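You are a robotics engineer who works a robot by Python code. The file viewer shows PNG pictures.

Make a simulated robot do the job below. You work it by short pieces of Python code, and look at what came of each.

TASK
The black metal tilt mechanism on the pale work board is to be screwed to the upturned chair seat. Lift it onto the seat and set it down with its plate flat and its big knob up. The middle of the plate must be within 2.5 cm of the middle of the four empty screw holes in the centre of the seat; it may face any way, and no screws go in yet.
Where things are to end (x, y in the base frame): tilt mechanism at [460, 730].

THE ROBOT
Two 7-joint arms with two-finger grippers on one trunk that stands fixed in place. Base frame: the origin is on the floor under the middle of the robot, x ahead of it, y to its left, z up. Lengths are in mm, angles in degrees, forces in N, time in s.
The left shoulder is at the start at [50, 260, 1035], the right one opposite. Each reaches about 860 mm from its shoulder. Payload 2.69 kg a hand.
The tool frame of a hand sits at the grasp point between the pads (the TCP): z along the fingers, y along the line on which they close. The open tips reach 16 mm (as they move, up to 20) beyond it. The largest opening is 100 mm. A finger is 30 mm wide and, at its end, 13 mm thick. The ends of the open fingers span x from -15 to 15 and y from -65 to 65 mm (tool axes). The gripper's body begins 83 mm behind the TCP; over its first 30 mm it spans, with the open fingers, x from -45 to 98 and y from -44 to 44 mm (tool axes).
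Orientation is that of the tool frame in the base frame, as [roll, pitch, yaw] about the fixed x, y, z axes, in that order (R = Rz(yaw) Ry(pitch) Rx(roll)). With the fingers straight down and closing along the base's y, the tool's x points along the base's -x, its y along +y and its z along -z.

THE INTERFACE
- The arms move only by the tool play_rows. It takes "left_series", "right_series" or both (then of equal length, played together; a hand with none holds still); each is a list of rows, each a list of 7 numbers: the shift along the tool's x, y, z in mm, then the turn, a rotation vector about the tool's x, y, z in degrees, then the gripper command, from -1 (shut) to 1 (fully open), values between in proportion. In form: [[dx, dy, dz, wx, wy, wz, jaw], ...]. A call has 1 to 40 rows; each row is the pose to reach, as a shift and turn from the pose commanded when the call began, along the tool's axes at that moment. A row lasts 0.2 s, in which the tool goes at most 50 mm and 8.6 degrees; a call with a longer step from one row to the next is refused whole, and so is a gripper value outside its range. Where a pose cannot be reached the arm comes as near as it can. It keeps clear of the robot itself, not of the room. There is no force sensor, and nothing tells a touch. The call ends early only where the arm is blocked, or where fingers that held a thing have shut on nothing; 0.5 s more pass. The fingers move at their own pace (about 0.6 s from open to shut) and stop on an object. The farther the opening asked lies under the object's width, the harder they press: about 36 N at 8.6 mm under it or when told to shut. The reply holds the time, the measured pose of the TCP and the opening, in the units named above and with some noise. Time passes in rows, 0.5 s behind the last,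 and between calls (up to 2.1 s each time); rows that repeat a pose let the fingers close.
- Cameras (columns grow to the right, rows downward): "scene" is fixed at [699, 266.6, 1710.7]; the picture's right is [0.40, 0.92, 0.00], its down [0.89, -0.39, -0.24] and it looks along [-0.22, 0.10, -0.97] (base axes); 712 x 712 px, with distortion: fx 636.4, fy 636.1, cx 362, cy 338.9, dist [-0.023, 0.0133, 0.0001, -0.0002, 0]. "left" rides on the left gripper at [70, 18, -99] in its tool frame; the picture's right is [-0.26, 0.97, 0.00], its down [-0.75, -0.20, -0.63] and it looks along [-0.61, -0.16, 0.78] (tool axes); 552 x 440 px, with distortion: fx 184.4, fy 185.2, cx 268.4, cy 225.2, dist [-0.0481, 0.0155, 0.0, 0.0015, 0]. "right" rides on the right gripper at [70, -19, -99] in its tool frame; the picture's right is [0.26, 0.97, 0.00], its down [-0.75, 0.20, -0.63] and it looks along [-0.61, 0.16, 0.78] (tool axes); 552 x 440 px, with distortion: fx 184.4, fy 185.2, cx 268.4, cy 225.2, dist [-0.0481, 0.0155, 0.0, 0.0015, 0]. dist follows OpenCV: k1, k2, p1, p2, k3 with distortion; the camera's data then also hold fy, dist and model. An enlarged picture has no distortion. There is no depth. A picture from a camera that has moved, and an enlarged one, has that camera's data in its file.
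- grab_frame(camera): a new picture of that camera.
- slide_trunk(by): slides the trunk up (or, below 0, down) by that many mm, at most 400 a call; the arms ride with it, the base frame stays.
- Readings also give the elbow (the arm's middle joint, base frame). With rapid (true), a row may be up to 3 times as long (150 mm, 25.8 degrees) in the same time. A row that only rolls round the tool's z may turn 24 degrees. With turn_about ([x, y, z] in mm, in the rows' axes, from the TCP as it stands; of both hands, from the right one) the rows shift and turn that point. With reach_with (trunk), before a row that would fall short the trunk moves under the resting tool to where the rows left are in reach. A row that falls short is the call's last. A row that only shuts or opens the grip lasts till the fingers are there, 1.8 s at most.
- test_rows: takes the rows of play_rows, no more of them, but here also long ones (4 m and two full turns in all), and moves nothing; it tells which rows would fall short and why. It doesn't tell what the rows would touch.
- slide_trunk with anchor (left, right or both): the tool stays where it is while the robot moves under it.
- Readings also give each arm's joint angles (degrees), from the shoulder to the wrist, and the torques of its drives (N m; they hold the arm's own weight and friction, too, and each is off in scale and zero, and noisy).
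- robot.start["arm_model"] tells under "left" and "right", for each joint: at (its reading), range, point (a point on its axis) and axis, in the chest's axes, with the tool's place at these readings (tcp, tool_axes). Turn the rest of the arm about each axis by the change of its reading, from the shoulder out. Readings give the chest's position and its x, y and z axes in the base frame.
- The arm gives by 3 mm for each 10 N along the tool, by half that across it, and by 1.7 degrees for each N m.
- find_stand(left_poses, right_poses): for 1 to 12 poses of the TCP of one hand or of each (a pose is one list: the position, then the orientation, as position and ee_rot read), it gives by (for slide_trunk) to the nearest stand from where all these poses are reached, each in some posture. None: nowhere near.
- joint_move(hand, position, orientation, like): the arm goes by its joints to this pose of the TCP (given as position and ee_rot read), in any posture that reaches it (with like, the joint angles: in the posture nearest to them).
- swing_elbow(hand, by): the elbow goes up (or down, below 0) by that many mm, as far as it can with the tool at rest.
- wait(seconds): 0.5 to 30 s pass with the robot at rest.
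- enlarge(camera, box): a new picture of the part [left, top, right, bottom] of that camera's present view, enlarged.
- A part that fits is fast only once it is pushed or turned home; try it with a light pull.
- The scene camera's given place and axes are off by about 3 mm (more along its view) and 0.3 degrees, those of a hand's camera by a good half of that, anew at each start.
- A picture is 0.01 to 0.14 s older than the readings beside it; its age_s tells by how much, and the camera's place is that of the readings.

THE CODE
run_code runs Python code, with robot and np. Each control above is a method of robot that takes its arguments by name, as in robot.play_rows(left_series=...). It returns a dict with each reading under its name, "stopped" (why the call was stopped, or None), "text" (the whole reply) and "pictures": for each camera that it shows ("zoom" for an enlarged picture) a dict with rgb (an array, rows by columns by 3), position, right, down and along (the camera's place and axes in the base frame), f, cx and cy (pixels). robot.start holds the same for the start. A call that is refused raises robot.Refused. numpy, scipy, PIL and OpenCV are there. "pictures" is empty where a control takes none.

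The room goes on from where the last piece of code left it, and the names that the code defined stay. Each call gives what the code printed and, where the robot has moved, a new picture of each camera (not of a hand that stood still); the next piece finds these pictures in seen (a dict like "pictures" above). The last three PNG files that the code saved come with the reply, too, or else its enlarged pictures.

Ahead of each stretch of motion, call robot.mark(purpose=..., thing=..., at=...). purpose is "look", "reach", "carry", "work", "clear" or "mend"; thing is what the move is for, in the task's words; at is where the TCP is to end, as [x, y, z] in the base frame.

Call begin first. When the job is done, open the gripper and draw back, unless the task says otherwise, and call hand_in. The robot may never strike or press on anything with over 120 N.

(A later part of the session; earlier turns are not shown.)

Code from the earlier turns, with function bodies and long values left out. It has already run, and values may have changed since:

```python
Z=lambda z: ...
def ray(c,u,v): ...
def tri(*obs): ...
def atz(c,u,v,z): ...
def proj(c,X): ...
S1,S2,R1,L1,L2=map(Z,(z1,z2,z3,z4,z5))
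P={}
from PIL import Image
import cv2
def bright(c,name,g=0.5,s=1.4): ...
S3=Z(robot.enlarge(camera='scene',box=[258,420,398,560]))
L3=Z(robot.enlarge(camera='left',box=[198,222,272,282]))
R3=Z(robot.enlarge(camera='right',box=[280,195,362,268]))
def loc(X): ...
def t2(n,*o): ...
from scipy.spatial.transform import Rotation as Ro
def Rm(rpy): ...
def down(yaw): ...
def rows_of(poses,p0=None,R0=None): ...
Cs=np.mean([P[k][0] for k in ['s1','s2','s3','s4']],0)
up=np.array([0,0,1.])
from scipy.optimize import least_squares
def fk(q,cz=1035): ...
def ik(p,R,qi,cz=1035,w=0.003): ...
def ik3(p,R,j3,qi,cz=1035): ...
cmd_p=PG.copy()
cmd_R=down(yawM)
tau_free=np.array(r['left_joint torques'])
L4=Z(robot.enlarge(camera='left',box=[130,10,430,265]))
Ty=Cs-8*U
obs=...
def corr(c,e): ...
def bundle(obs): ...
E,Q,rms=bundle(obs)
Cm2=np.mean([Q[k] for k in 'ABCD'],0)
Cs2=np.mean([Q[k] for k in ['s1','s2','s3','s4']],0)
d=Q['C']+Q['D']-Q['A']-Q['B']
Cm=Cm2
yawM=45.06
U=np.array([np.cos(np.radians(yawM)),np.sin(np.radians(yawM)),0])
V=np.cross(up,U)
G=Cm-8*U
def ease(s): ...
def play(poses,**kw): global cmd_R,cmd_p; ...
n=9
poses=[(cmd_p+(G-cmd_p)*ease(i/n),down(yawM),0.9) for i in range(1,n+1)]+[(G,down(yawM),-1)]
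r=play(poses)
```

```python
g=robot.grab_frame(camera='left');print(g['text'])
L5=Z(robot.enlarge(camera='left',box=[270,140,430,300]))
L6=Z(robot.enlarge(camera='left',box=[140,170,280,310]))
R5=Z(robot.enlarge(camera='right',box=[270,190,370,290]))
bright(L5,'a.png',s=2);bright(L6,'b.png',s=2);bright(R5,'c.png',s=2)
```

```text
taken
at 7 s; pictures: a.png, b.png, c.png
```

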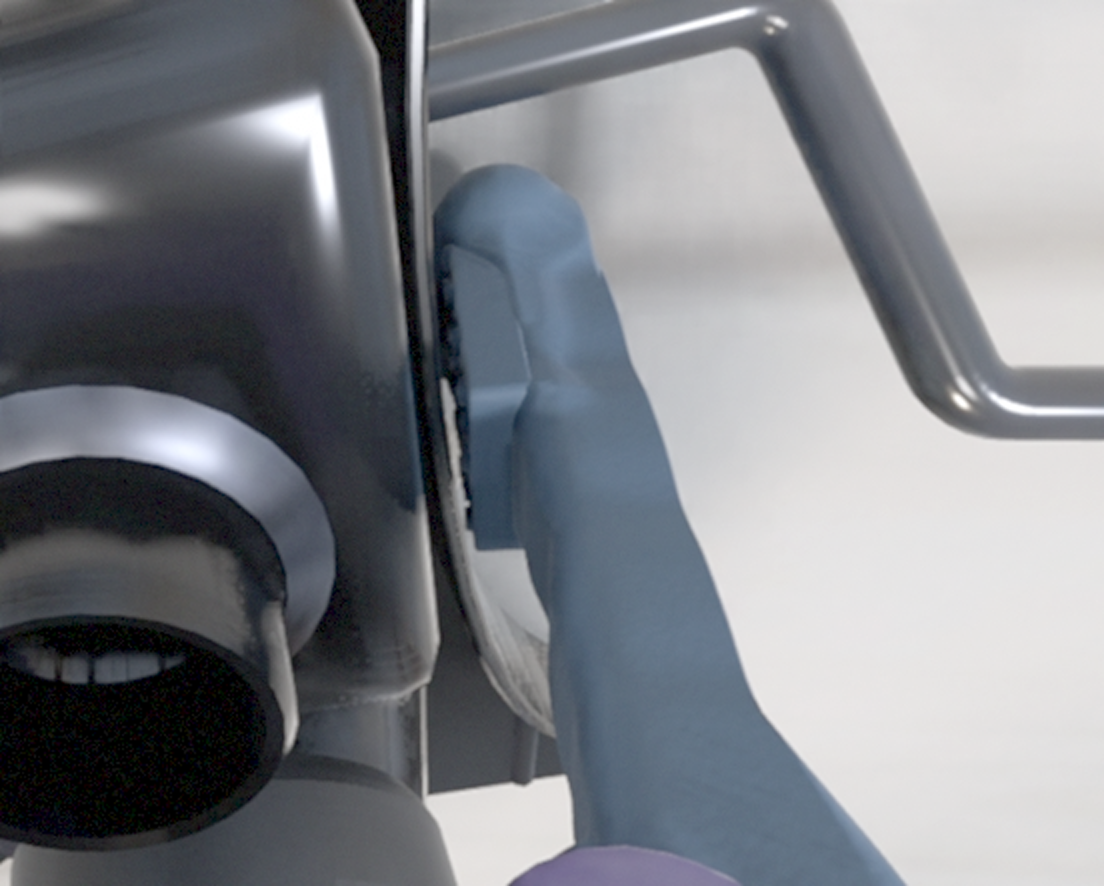

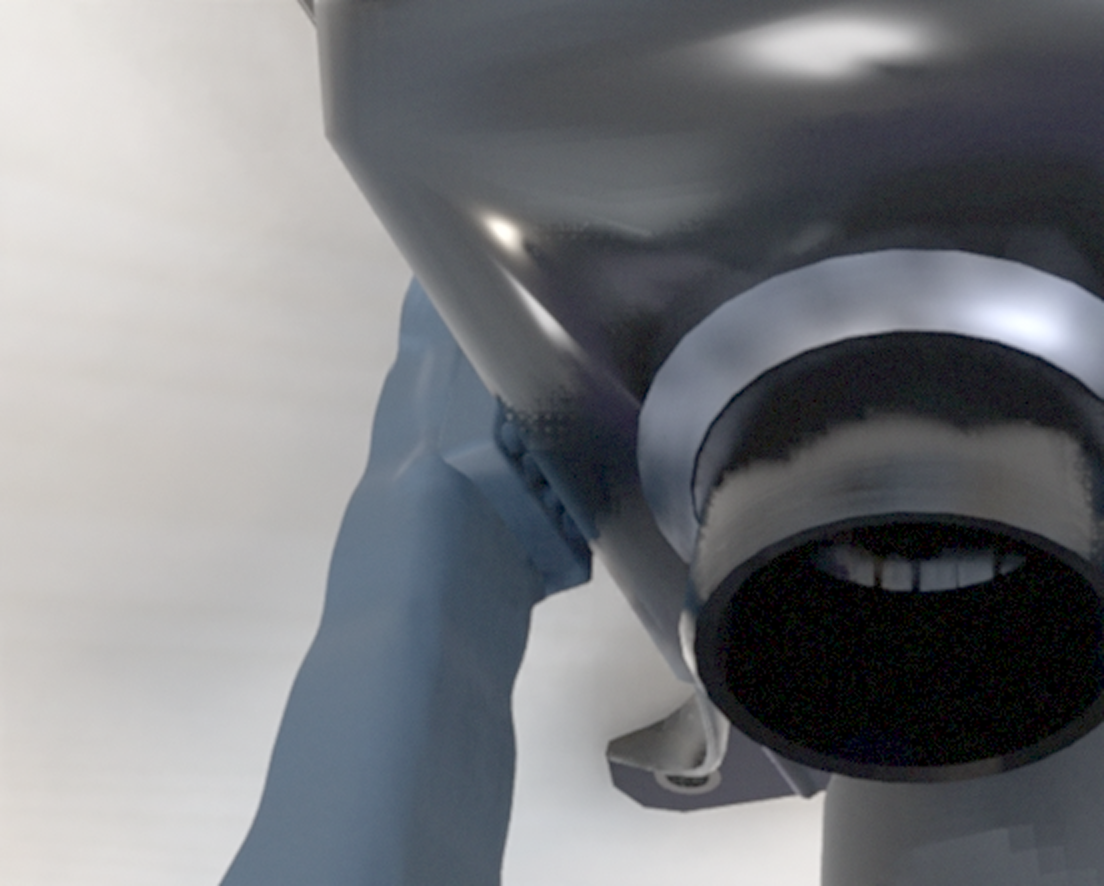

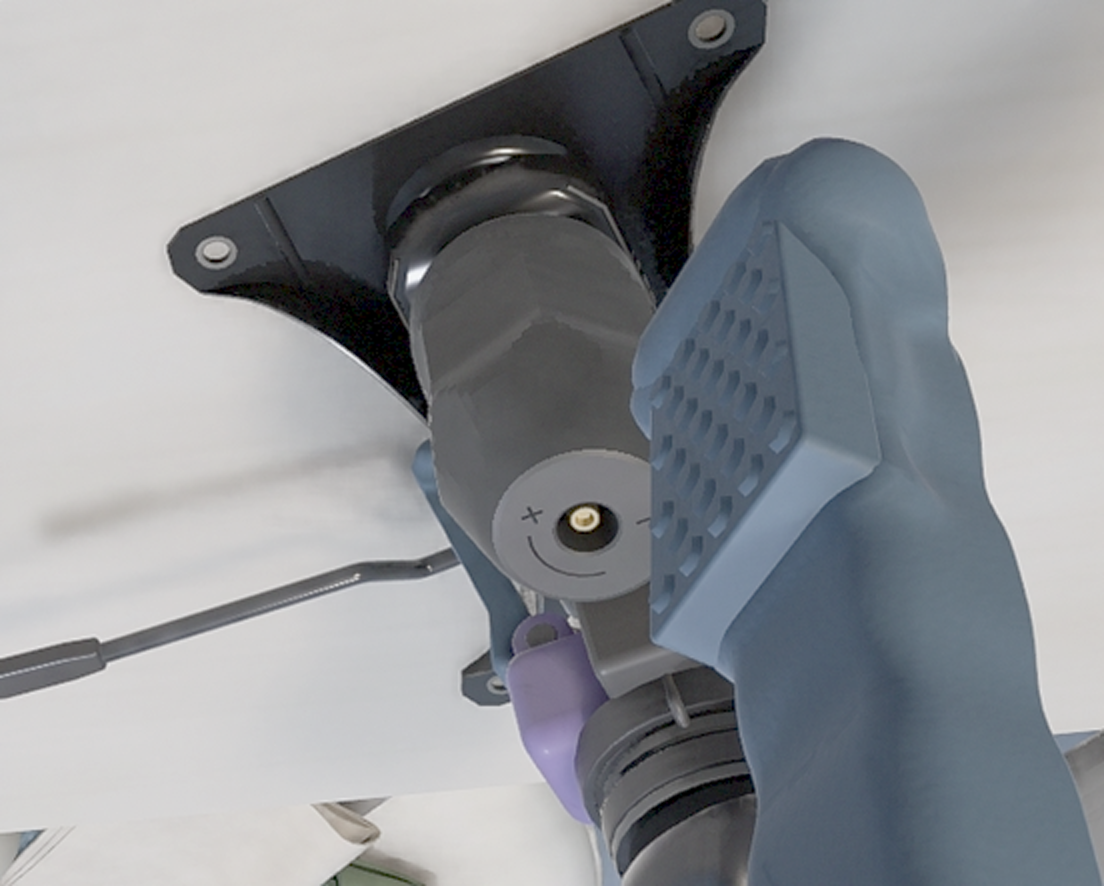

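```python
Lg=g['pictures']['left'];pg=np.array(r['left_position']);tau_g=np.array(r['left_joint torques'])
Ct=np.array([457,733.5,734.9])
T=G+(Ct-Cm);T[2]=G[2]+(734.9-671.5)
print(T)
robot.mark(purpose='carry',thing='tilt mechanism',at=[float(x) for x in T])
poses=[(G+up*h,down(yawM),-1) for h in (3,9,18,27,32)]
r=play(poses)
```

```text
[451.3 727.8 759.4]
None
t: 9.6
left_position: [685.2, 250.5, 727.8]
left_ee_rot: [-179.9, -0.2, 45.1]
left_gripper_width: 81.2
left_joint angles: [71.1, 8.8, -44.2, 28.0, 43.8, -91.1, -124.0]
left_joint torques: [32.98, 0.05, 5.23, 8.71, 0.09, -0.19, -0.19]
left_elbow: [364.4, 298.2, 944.1]
right_position: [446.4, 20.1, 975.8]
right_ee_rot: [180.0, -0.1, -180.0]
right_gripper_width: 99.9
right_joint angles: [93.3, 5.2, -68.7, 85.4, -88.3, 111.8, -98.9]
right_joint torques: [17.1, 0.6, 7.18, -0.21, 0.0, -0.01, -0.02]
right_elbow: [379.6, -270.5, 1063.0]
left joints allow a turn about the tool's z of: [50.0, -300.0]
trunk travel left (down, up): [-93.0, 229.0]
chest position: [1.1, 0.0, 1036.6]
chest axes: [[1.0, 0.0, -0.0017], [0.0, 1.0, -0.0006], [0.0017, 0.0006, 1.0]]
at 10 s; pictures: scene, left
```

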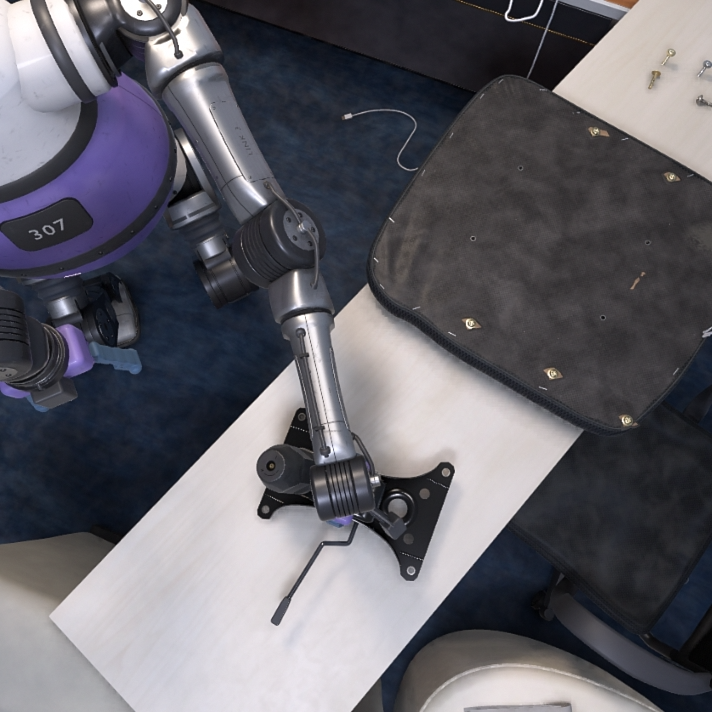

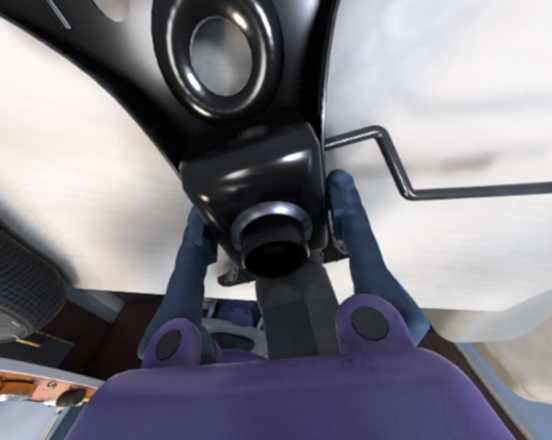

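```python
S4=Z(robot.enlarge(camera='scene',box=[230,390,470,630]))
L7=Z(robot.enlarge(camera='left',box=[180,110,430,310]))
R6=Z(robot.enlarge(camera='right',box=[250,175,370,285]))
bright(S4,'a.png',s=1);bright(L7,'b.png',s=2);bright(R6,'c.png',s=2)
```

```text
at 10 s; pictures: a.png, b.png, c.png
```

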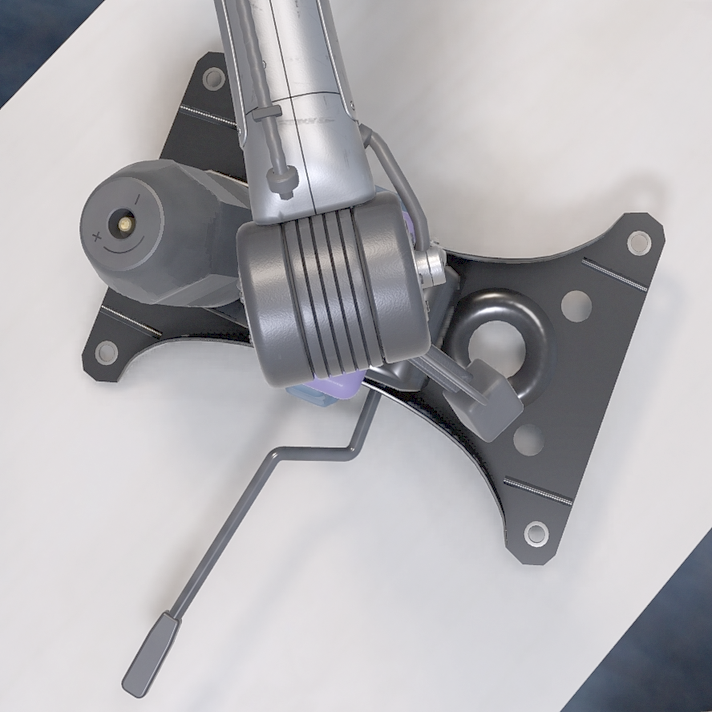

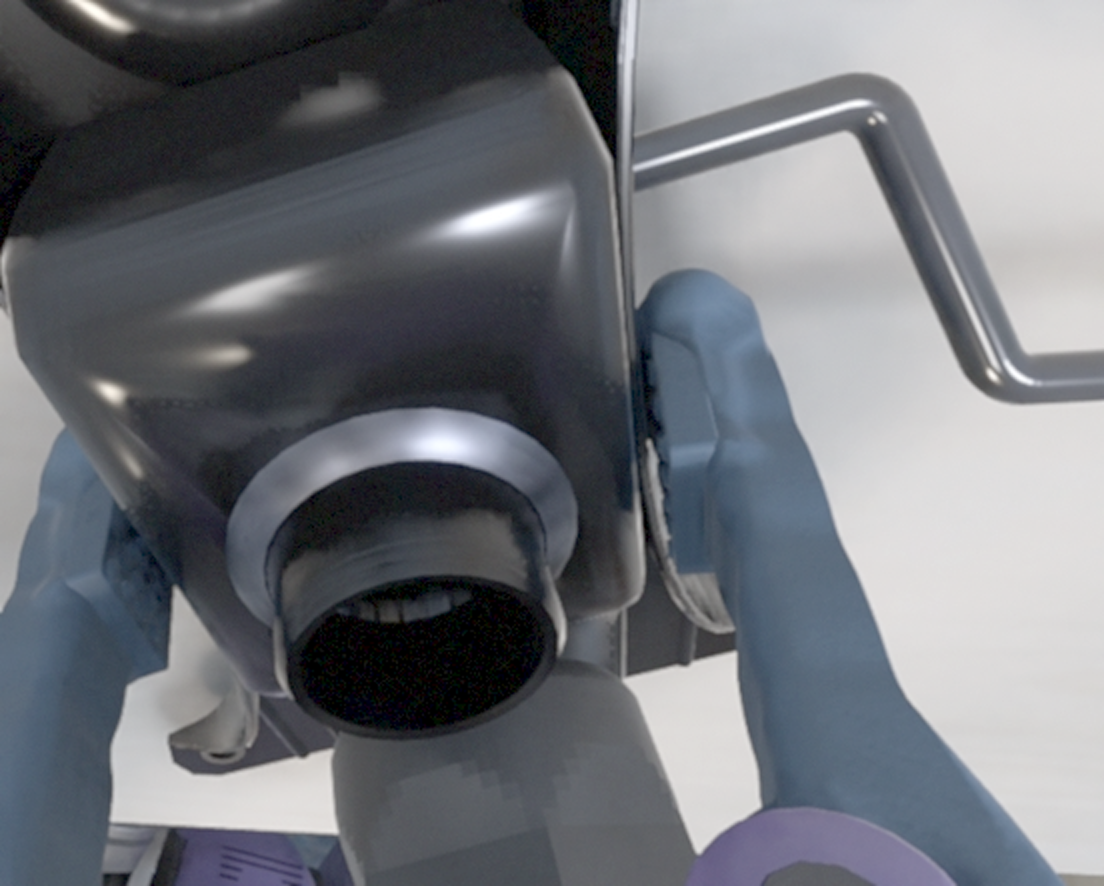

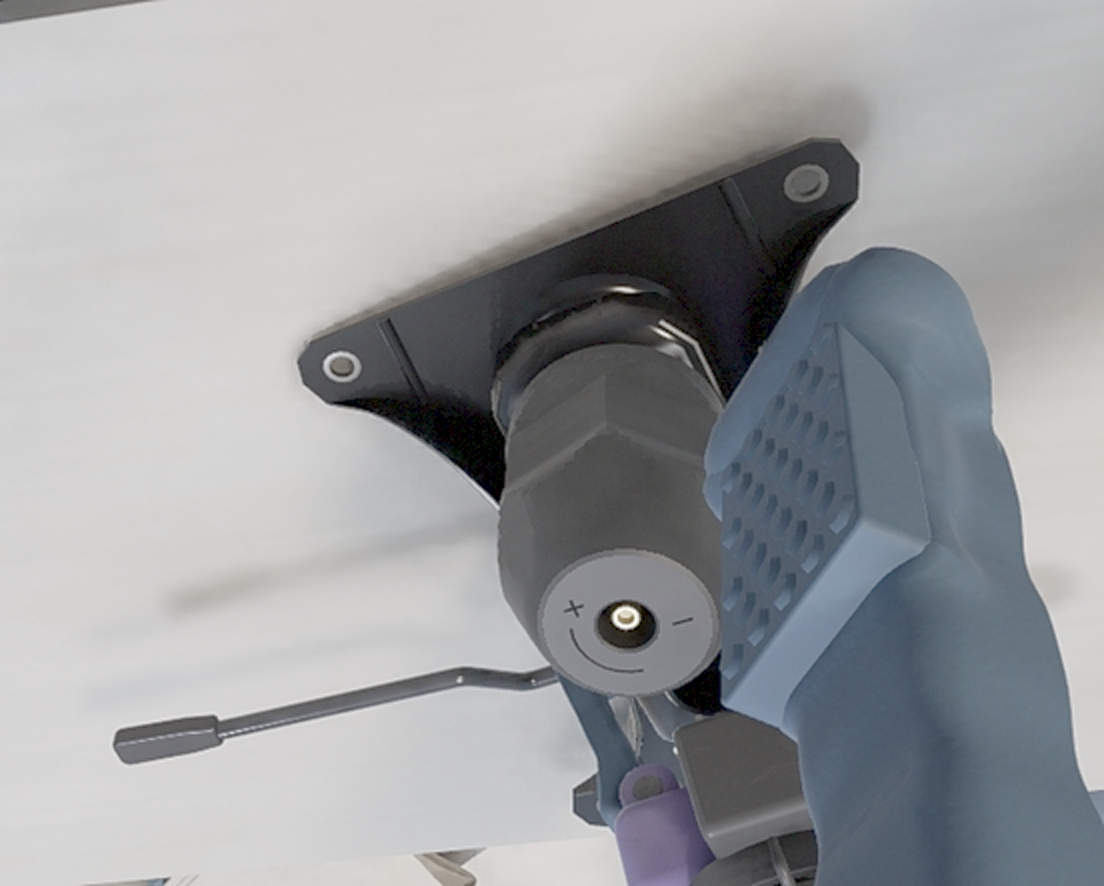

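```python
Rm0=np.array([U,V,up]).T
M={k:Rm0.T@(Q[k]-Cm) for k in ['A','B','C','D','knob','h1','h2','sock','bend']}
def fitpose(o,x0=None):
    def f(x):
        R=Rm(x[3:]);return np.concatenate([proj(corr(c,E[n]),x[:3]+R@M[k])-[u,v] for k,n,c,u,v in o])
    s=least_squares(f,np.r_[Cm,0,0,yawM] if x0 is None else x0);print('pose',s.x,'rms',np.sqrt(np.mean(s.fun**2)))
    R=Rm(s.x[3:])
    for k in 'ABCD':print(k,s.x[:3]+R@M[k])
    return s.x
x=fitpose([('A','s',S4,213,78),('B','s',S4,105,352),('C','s',S4,638,242.5),('D','s',S4,536,533),('knob','s',S4,124.5,224),('h1','s',S4,576,305),('h2','s',S4,529,440),('A','r',R6,805/2,182/2),('B','r',R6,341/2,366/2),('knob','r',R6,625/2,616/2),('sock','l',L7,421/2,655/2)])
print('tcp in mech',Rm(x[3:]).T@(np.array(r['left_position'])-x[:3]),'before',Rm0.T@(pg-Cm))
print({k:v for k,v in M.items()})
c3,c4=corr(S3,E['s']),corr(L3,E['l'])
for o in [((c3,447,208),(c4,313,164)),((c3,590,265),(c4,413,198.5))]: print('rivet',Rm0.T@(tri(*o)[0]-Cm))
q=np.array(r['left_joint angles']);a,b,J=fk(q)
for du in (0,-20,-40):
    print(du,[round(float(-np.cross(a+du*U-p,[0,0,-9.81])@ax/1000),2) for p,ax in J])
print(np.round(np.array(r['left_joint torques'])-tau_free,2).tolist())
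```

```text
pose [689.4 261.1 697.5   4.8  -6.   45. ] rms 0.5759003348751559
A [548.  229.5 691.5]
B [659.  120.7 678.5]
C [720.1 401.7 715.5]
D [830.6 292.5 704.4]
tcp in mech [-7.3 -1.9 31.5] before [-9.7 -0.6 22. ]
{'A': array([-122.3,   78. ,    0.2]), 'B': array([-122.1,  -78. ,    0.2]), 'C': array([122.3,  77.9,  -1.1]), 'D': array([122.1, -77.9,   0.7]), 'knob': array([-104.2,    0.9,  136.6]), 'h1': array([102.9,  35.7,  -1.5]), 'h2': array([102.7, -36. ,  -1.2]), 'sock': array([-4.5, -0.3, 68.9]), 'bend': array([-11.8, -84.1,  43.6])}
rivet [-25.8  40.9  18.1]
rivet [22.2 41.  15.6]
0 [6.21, -0.03, 1.03, 2.26, -0.01, 0.0, 0.0]
-20 [6.07, -0.07, 1.14, 2.18, 0.16, -0.11, -0.0]
-40 [5.93, -0.12, 1.25, 2.1, 0.32, -0.22, -0.0]
[10.0, 1.19, 1.66, 3.93, 0.24, -0.08, 0.02]
at 10 s; pictures: none, as the robot has not moved
```

```python
def atplane(c,u,v,p0,n):
    p,d=ray(c,u,v);return p+d*((p0-p)@n)/(d@n)
# pad outline from the right hand camera (open, face at y=+50)
pr=np.array(r['right_position']);Rr=Rm(r['right_ee_rot']);c=corr(R6,E['r'])
for u,v in [(836,325),(860,520),(722,706),(720,480),(722,560),(780,385),(706,470),(830,268)]:
    print('pad',Rr.T@(atplane(c,u/2,v/2,pr+50*Rr[:,1],Rr[:,1])-pr))
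# wall top edge: rays from scene and near hand views, as v against height
c5=corr(L5,E['l'])
for h in (26,30,34):
    print(h,[ (Rm0.T@(atz(c5,u/2,v/2,Cm[2]+h)-Cm))[:2] for u,v in [(428,20),(429,150),(434,300),(442,400),(455,520),(475,620)]])
    print(h,[ (Rm0.T@(atz(c3,u,v,Cm[2]+h)-Cm))[:2] for u,v in [(400,198),(490,238),(560,268),(300,448),(410,478),(500,520)]])
    print(h,[ (Rm0.T@(atz(c4,u/2,v/2,Cm[2]+h)-Cm))[:2] for u,v in [(520,335),(620,390),(720,432),(830,465)]])
print('base',[ (Rm0.T@(atz(c4,u/2,v/2,Cm[2]-3)-Cm))[:2] for u,v in [(500,212),(620,275),(750,328),(900,370)]])
dt=np.array(r['left_joint torques'])-tau_free
def f(y): return np.array([-y[0]*np.cross(a+y[1]*U+y[2]*V-p,[0,0,-9.81])@ax/1000 for p,ax in J])[[3,4,5]]-dt[[3,4,5]]
print(least_squares(f,[1.6,0,0]).x)
L8=Z(robot.enlarge(camera='left',box=[295,160,385,250]));bright(L8,'a.png',g=0.4,s=2)
L9=Z(robot.enlarge(camera='left',box=[165,195,255,285]));bright(L9,'b.png',g=0.4,s=2)
```

```text
pad [12.4 50.   1.6]
pad [  5.5  50.  -15.1]
pad [-17.6  50.  -15.2]
pad [-7.4 50.   3.4]
pad [-11.   50.   -3.6]
pad [ 4.1 50.   3.7]
pad [-8.7 50.   6.2]
pad [14.7 50.   6.9]
26 [array([ 30.7, -41.2]), array([ 18.4, -40.6]), array([  1.3, -40.2]), array([-12.4, -40.4]), array([-32., -41.]), array([-52., -43.])]
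26 [array([-40.2,  38.2]), array([-9.6, 37. ]), array([13.9, 36.4]), array([-40.6, -42.7]), array([ -6. , -38.7]), array([ 24. , -40.2])]
26 [array([-46.9,  35.5]), array([-21.7,  30.7]), array([ 2.7, 29.6]), array([28.4, 32.2])]
30 [array([ 32. , -40.3]), array([ 20.2, -39.7]), array([  3.8, -39.3]), array([ -9.3, -39.4]), array([-28.1, -40.1]), array([-47.3, -41.9])]
30 [array([-39.9,  38. ]), array([-9.5, 36.8]), array([13.9, 36.2]), array([-40.4, -42.6]), array([ -5.9, -38.6]), array([ 24., -40.])]
30 [array([-48. ,  39.5]), array([-23. ,  34.8]), array([ 1.1, 33.7]), array([26.6, 36.2])]
34 [array([ 33.3, -39.3]), array([ 22. , -38.8]), array([  6.4, -38.4]), array([ -6.2, -38.5]), array([-24.2, -39.2]), array([-42.5, -40.9])]
34 [array([-39.7,  37.8]), array([-9.4, 36.7]), array([13.9, 36.1]), array([-40.2, -42.4]), array([ -5.9, -38.4]), array([ 24. , -39.9])]
34 [array([-49. ,  43.5]), array([-24.3,  38.8]), array([-0.4, 37.7]), array([24.8, 40.2])]
base [array([-57.9,  39.2]), array([-27.4,  34.9]), array([ 4.9, 34.4]), array([40.7, 39.4])]
[  1.8 -14.8  -4.2]
at 10 s; pictures: a.png, b.png
```

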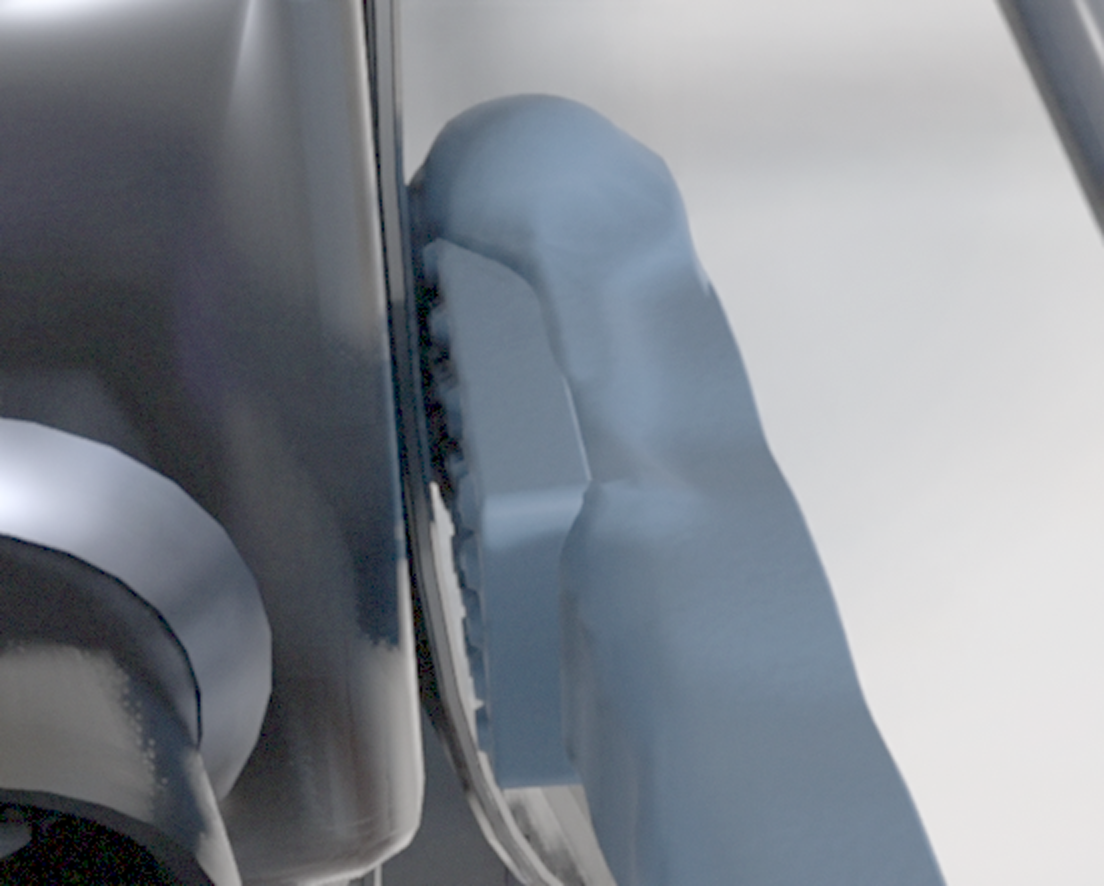

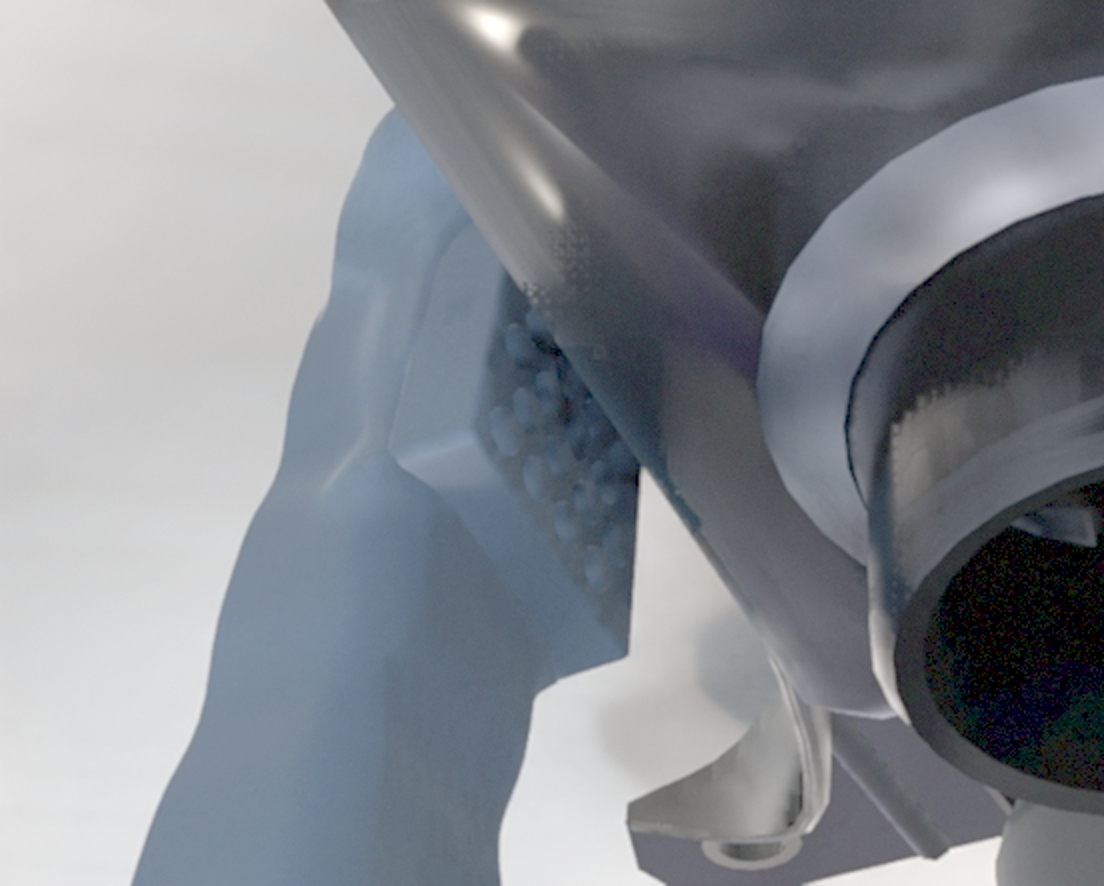

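```python
G2=Cm-3*U;G2[2]=693
robot.mark(purpose='mend',thing='tilt mechanism',at=[float(x) for x in G2])
poses=[(G+up*h,down(yawM),-1) for h in (27,18,11,8)]+[(G+up*8,down(yawM),0.9)]
r=play(poses)
S5=Z(robot.enlarge(camera='scene',box=[230,390,470,630]))
L10=Z(robot.enlarge(camera='left',box=[180,110,430,310]))
R7=Z(robot.enlarge(camera='right',box=[250,175,370,285]))
bright(S5,'a.png',s=1);bright(L10,'b.png',s=2);bright(R7,'c.png',s=2)
```

```text
None
t: 11.6
left_position: [682.6, 249.3, 702.9]
left_ee_rot: [180.0, -0.1, 45.0]
left_gripper_width: 95.2
left_joint angles: [70.8, 6.8, -44.2, 22.1, 43.4, -86.7, -126.3]
left_joint torques: [22.95, -0.55, 2.69, 5.6, -0.16, -0.01, -0.17]
left_elbow: [368.4, 286.3, 938.0]
right_position: [443.9, 20.4, 975.8]
right_ee_rot: [180.0, 0.0, -180.0]
right_gripper_width: 99.9
right_joint angles: [93.3, 5.2, -68.7, 85.4, -88.3, 111.7, -98.9]
right_joint torques: [17.62, -0.03, 7.18, -0.29, 0.02, -0.02, -0.02]
right_elbow: [379.6, -270.5, 1063.0]
left joints allow a turn about the tool's z of: [40.0, -300.0]
trunk travel left (down, up): [-93.0, 229.0]
chest position: [1.0, 0.5, 1035.6]
chest axes: [[1.0, 0.0, -0.0001], [0.0, 1.0, 0.0], [0.0001, 0.0, 1.0]]
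at 12 s; pictures: scene, left, a.png, b.png, c.png
```

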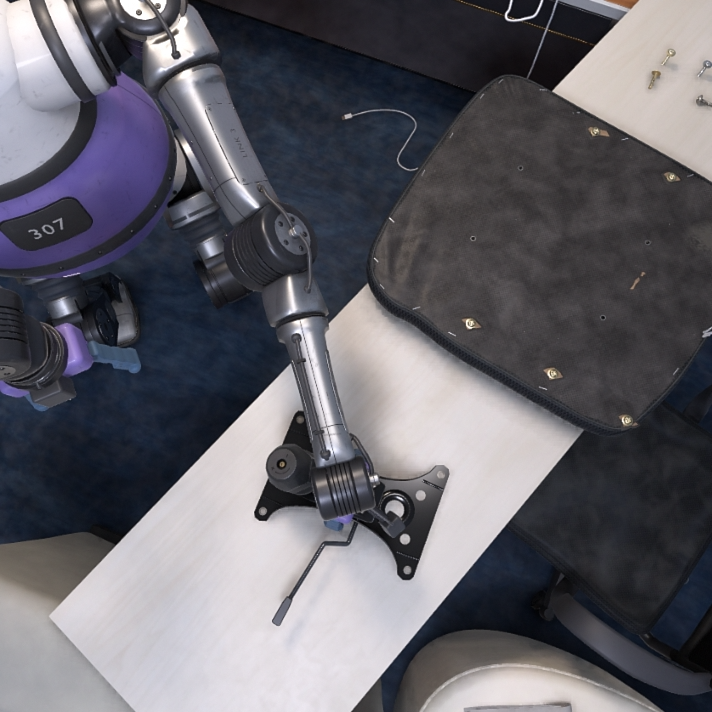

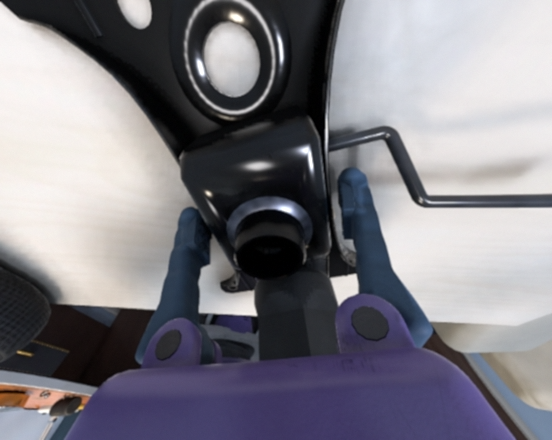

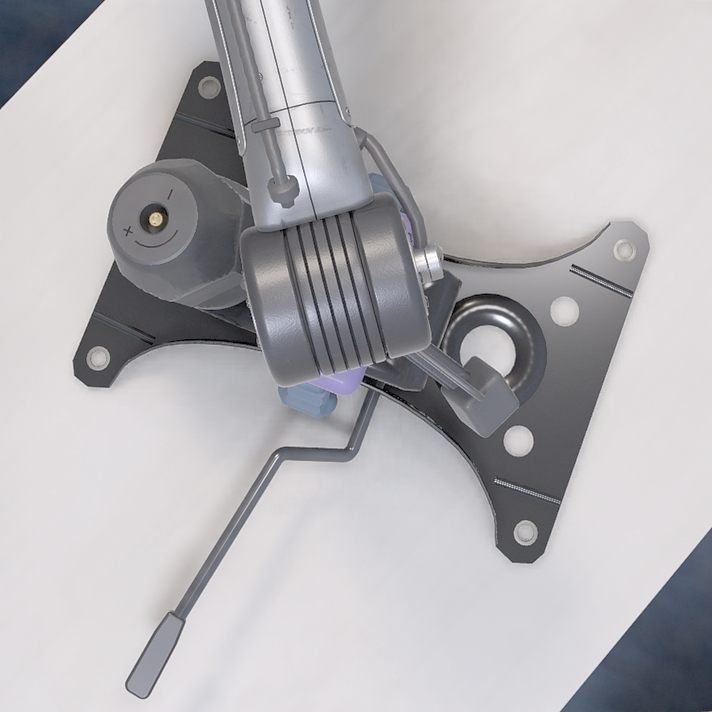

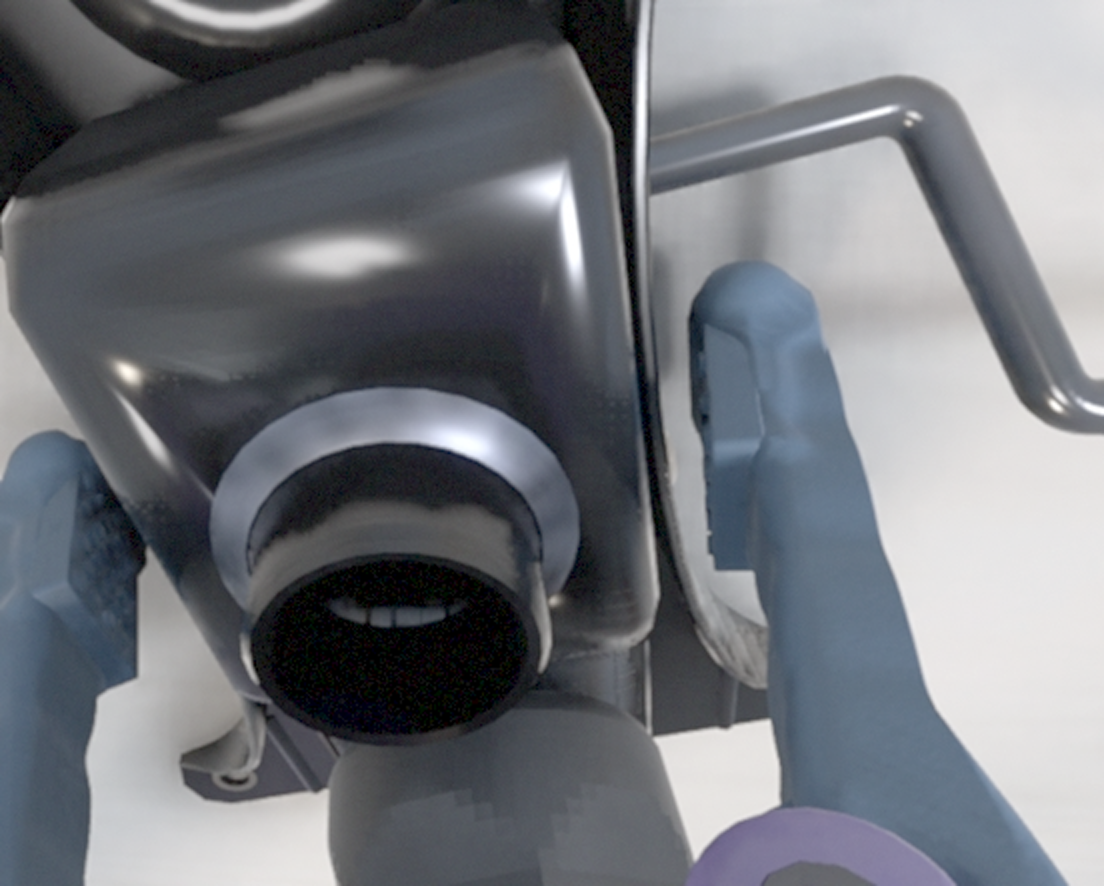

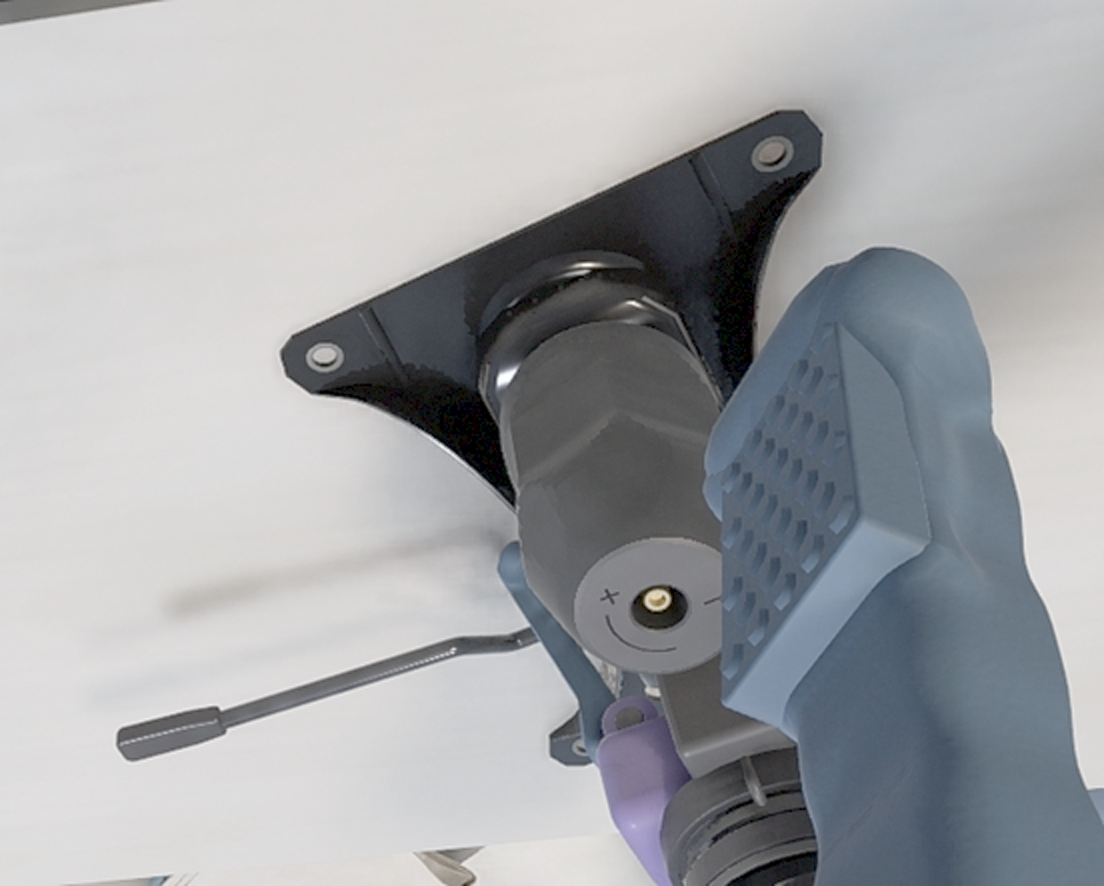

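```python
x=fitpose([('A','s',S5,209.5,87),('B','s',S5,98,358),('C','s',S5,624.5,250.5),('D','s',S5,525,532),('knob','s',S5,155.5,218),('h1','s',S5,564.5,311),('h2','s',S5,518.5,440.5),('A','r',R7,772/2,153/2),('B','r',R7,324/2,356/2),('knob','r',R7,657/2,599/2),('sock','l',L10,395/2,650/2)])
Cm3=x[:3].copy()
G2=Cm3-1*U;G2[2]=693.5;print(G2)
poses=[(cmd_p+(G2-cmd_p)*s,down(yawM),0.9) for s in (0.5,1)]+[(G2,down(yawM),-1)]
r=play(poses)
print(Rm0.T@(np.array(r['left_position'])-Cm3))
```

```text
pose [690.4 256.8 673.9  -0.   -0.5  45.1] rms 0.842345758191475
A [548.9 225.3 673. ]
B [659.4 115.3 673. ]
C [721.6 398.4 673.8]
D [831.7 288.3 675.7]
[689.7 256.1 693.5]
NOT PLAYED left hand would fall short: row 2 (row 2: the arm is stretched; short by 4.0 mm and 0.0 degrees; the last pose is in reach with the trunk moved by -50.0 mm; with reach_with the robot looks for a place from which the rows are in reach)
Traceback (most recent call last):
  File "code19", line 6, in <module>
    print(Rm0.T@(np.array(r['left_position'])-Cm3))
                          ~^^^^^^^^^^^^^^^^^
TypeError: 'NoneType' object is not subscriptable
at 12 s; pictures: scene
```

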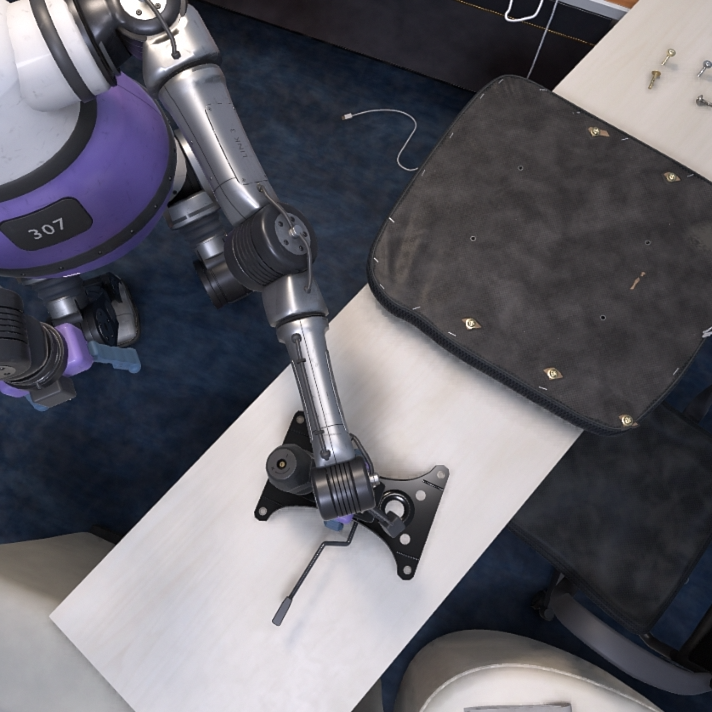

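```python
r=robot.slide_trunk(by=-50,anchor='left');print(r['text'])
pm=np.array(r['left_position']);print(pm-cmd_p)
cmd_p=pm.copy()
G2=Cm3-2.5*U;G2[2]=693
poses=[(cmd_p+(G2-cmd_p)*s,down(yawM),0.9) for s in (0.5,1)]+[(G2,down(yawM),-1)]
if abs(r['left_ee_rot'][1])<0.7 and abs(abs(r['left_ee_rot'][0])-180)<0.7:
    r=play(poses)
    if r: print(Rm0.T@(np.array(r['left_position'])-Cm3))
```

```text
t: 13.1
left_position: [683.3, 250.6, 703.4]
left_ee_rot: [179.9, 0.0, 45.2]
left_gripper_width: 95.2
left_joint angles: [72.4, 10.1, -45.0, 30.8, 45.6, -93.8, -123.0]
left_joint torques: [21.86, -0.74, 3.42, 5.09, -0.11, -0.02, -0.21]
left_elbow: [365.2, 301.5, 899.5]
right_position: [445.2, 20.0, 926.3]
right_ee_rot: [180.0, 0.0, -180.0]
right_gripper_width: 99.9
right_joint angles: [93.2, 5.2, -68.8, 85.4, -88.3, 111.7, -98.9]
right_joint torques: [16.68, 0.86, 7.1, 0.06, -0.02, -0.07, -0.03]
right_elbow: [380.0, -272.2, 1010.2]
trunk travel left (down, up): [-43.0, 279.0]
chest position: [0.2, 0.2, 986.5]
chest axes: [[1.0, 0.0, -0.0001], [0.0, 1.0, 0.0], [0.0001, 0.0, 1.0]]
[ 0.1 -0.2 -0.6]
None
t: 14.9
left_position: [688.2, 253.4, 692.7]
left_ee_rot: [179.8, 0.0, 45.1]
left_gripper_width: 87.2
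left_joint angles: [73.7, 8.1, -45.2, 24.4, 45.3, -90.7, -125.7]
left_joint torques: [22.12, 1.09, 2.52, 4.24, -0.52, -0.75, -0.22]
left_elbow: [368.6, 294.3, 910.7]
right_position: [445.3, 19.9, 926.2]
right_ee_rot: [180.0, 0.0, -180.0]
right_gripper_width: 99.9
right_joint angles: [93.2, 5.2, -68.8, 85.4, -88.3, 111.7, -98.9]
right_joint torques: [17.17, 0.62, 7.26, -0.18, -0.01, -0.01, -0.01]
right_elbow: [380.0, -272.2, 1010.2]
left joints allow a turn about the tool's z of: [40.0, -300.0]
trunk travel left (down, up): [-43.0, 279.0]
chest position: [0.3, 0.1, 986.4]
chest axes: [[1.0, 0.0, -0.0003], [0.0, 1.0, 0.0001], [0.0003, -0.0001, 1.0]]
[-4.  -0.8 18.8]
at 15 s; pictures: scene, right, left
```

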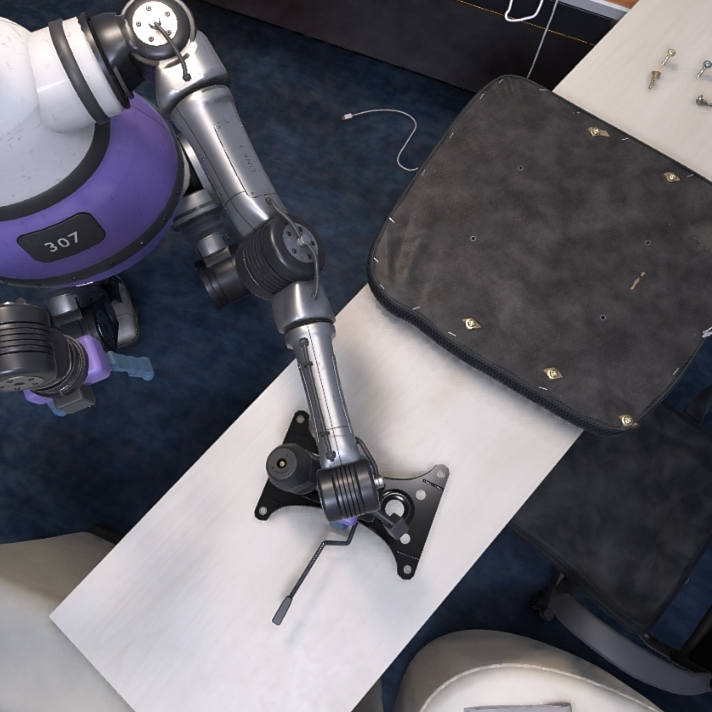

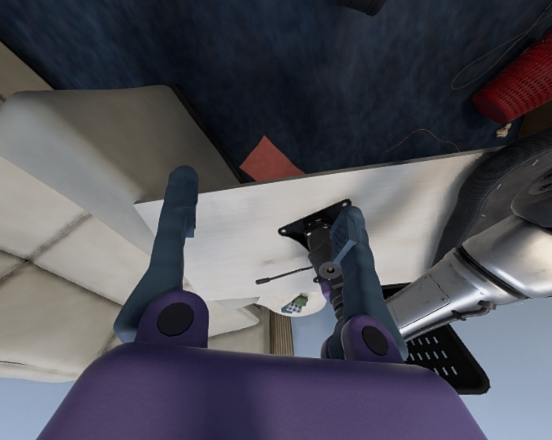

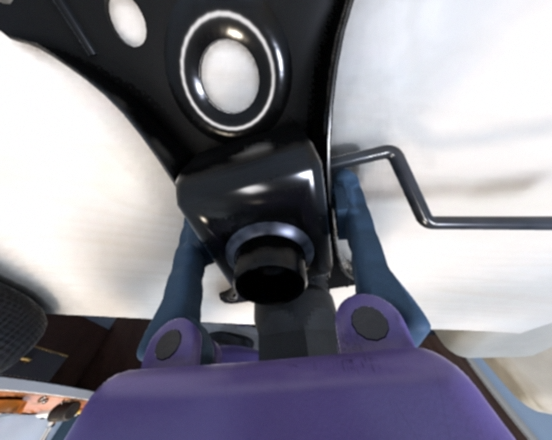

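```python
g2=robot.grab_frame(camera='left');print({k:v for k,v in g2.items() if k!='pictures'})
A_=seen['left']['rgb'];B_=g2['pictures']['left']['rgb']
im=np.vstack([A_[140:300,150:440],B_[140:300,150:440]])
Image.fromarray(cv2.resize((255*(im/255.)**.5).astype(np.uint8),None,fx=3,fy=3,interpolation=cv2.INTER_CUBIC)).save('a.png')
L11=Z(robot.enlarge(camera='left',box=[295,140,385,250]));bright(L11,'b.png',g=0.4,s=2)
S6=Z(robot.enlarge(camera='scene',box=[230,390,470,630]));bright(S6,'c.png',s=1)
```

```text
{'stopped': None, 'text': 'taken', 'taken': ''}
at 15 s; pictures: a.png, b.png, c.png
```

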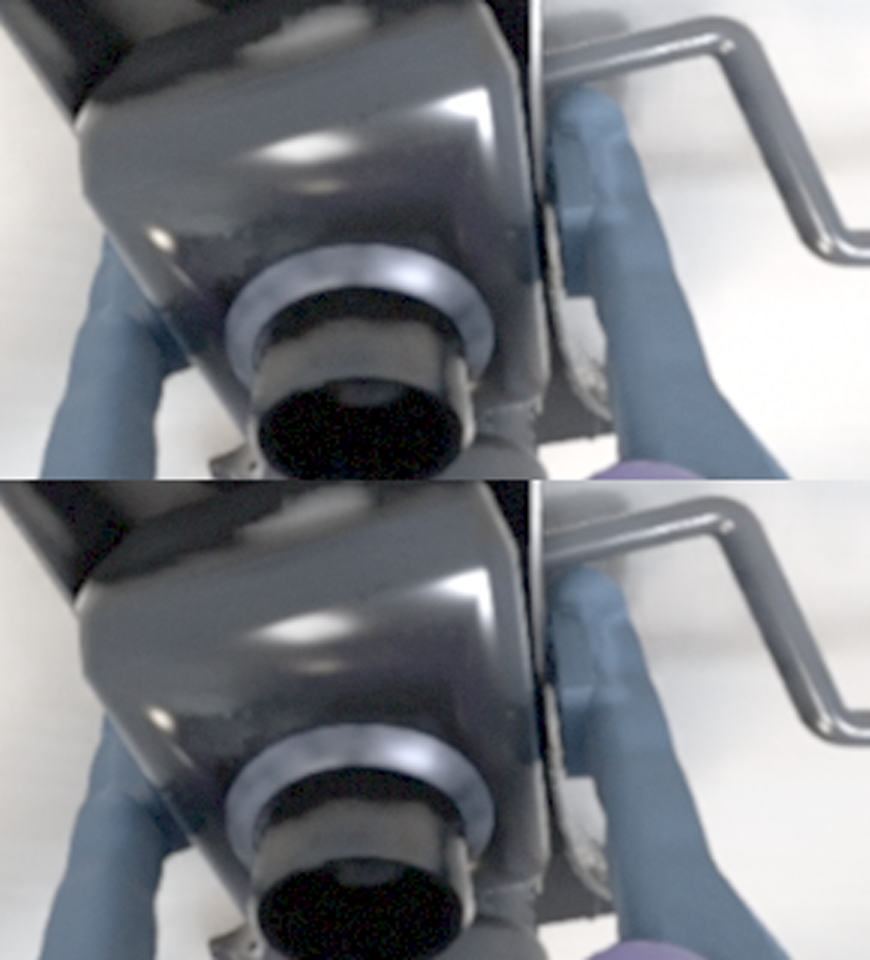

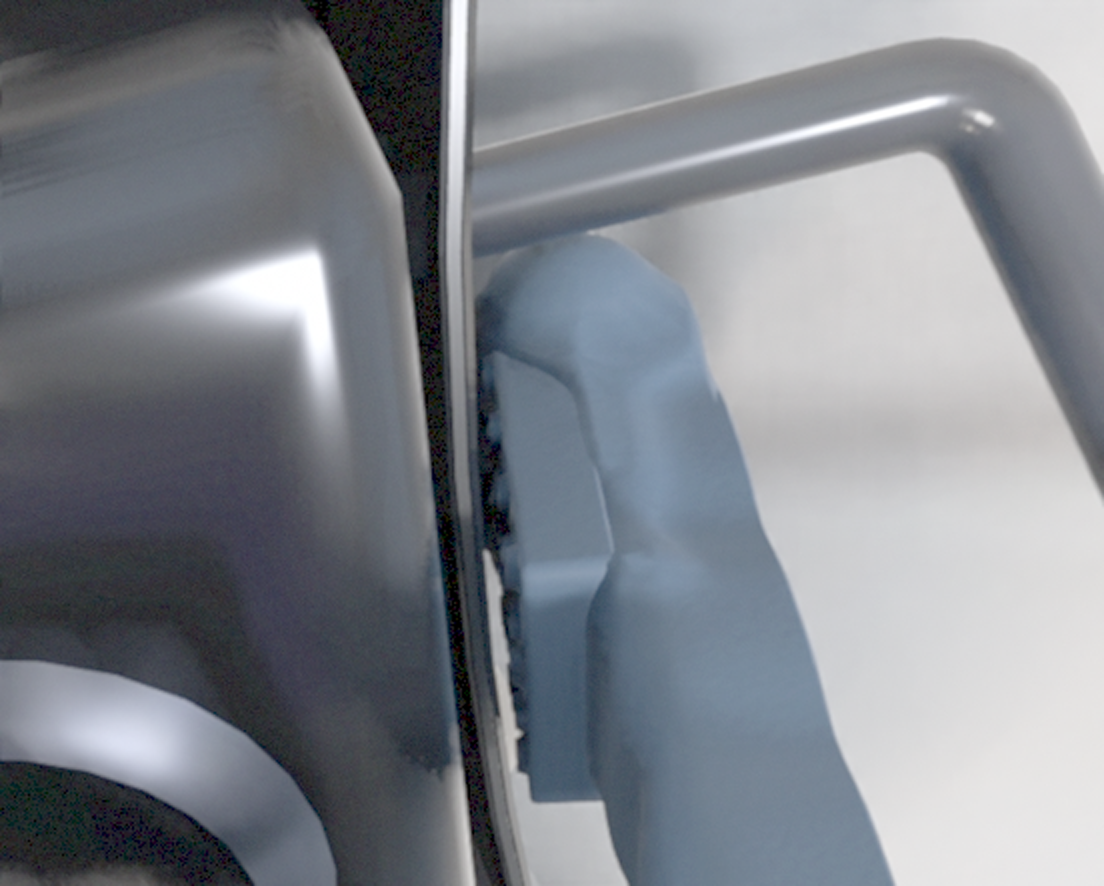

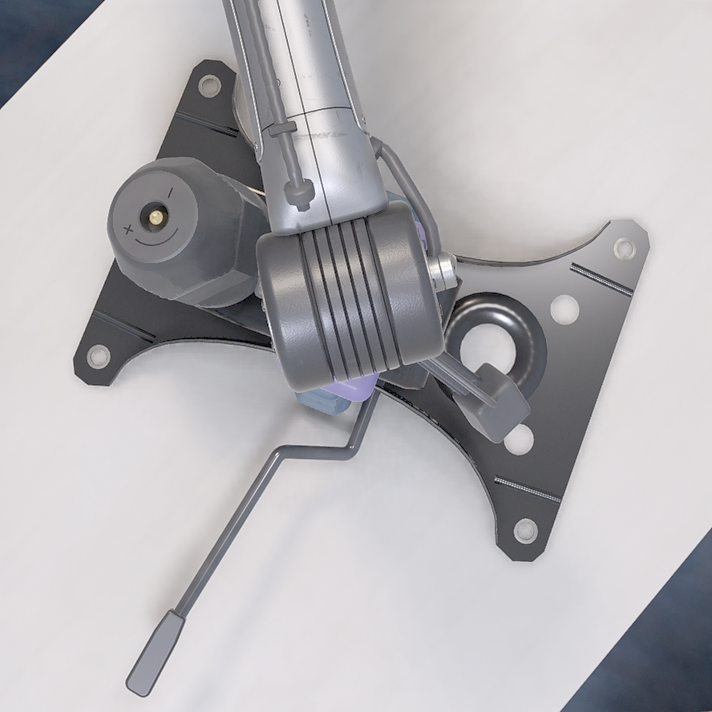

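```python
x=fitpose([('A','s',S6,210,85.5),('B','s',S6,98,356),('C','s',S6,625,248.5),('D','s',S6,525.5,530.5),('knob','s',S6,156,216.5),('h1','s',S6,565,309.5),('h2','s',S6,519,439)])
Cm4=Cm3+0.9*V
G3=Cm4-15*U-1.7*V;G3[2]=704
robot.mark(purpose='mend',thing='tilt mechanism',at=[float(x) for x in G3])
poses=[(cmd_p,down(yawM),0.9)]+[(cmd_p+(G3-cmd_p)*s,down(yawM),0.9) for s in (0.5,1)]+[(G3,down(yawM),-1)]
r=play(poses)
print(Rm0.T@(np.array(r['left_position'])-Cm4))
L12=Z(robot.enlarge(camera='left',box=[180,110,430,310]));bright(L12,'a.png',s=2)
```

```text
pose [689.8 257.6 675.1   0.1  -0.   45.1] rms 0.25398934316016175
A [548.3 225.9 675.5]
B [658.9 116.  675.2]
C [720.9 399.2 674.2]
D [831.1 289.1 675.8]
None
t: 17.1
left_position: [679.6, 246.7, 704.0]
left_ee_rot: [179.8, 0.0, 45.1]
left_gripper_width: 82.9
left_joint angles: [71.6, 10.3, -44.8, 33.0, 45.4, -94.6, -121.8]
left_joint torques: [22.34, -0.2, 3.65, 5.21, -0.09, -0.09, -0.17]
left_elbow: [363.8, 306.5, 894.2]
right_position: [445.1, 20.0, 926.3]
right_ee_rot: [180.0, 0.0, -180.0]
right_gripper_width: 99.9
right_joint angles: [93.2, 5.2, -68.8, 85.4, -88.3, 111.7, -98.9]
right_joint torques: [17.21, 0.44, 7.25, -0.24, 0.0, -0.03, -0.01]
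right_elbow: [380.0, -272.2, 1010.2]
left joints allow a turn about the tool's z of: [50.0, -300.0]
trunk travel left (down, up): [-43.0, 279.0]
chest position: [0.1, 0.2, 986.4]
chest axes: [[1.0, 0.0, 0.0], [0.0, 1.0, 0.0], [0.0, 0.0, 1.0]]
[-14.8  -0.4  30.1]
at 17 s; pictures: scene, left, a.png
```

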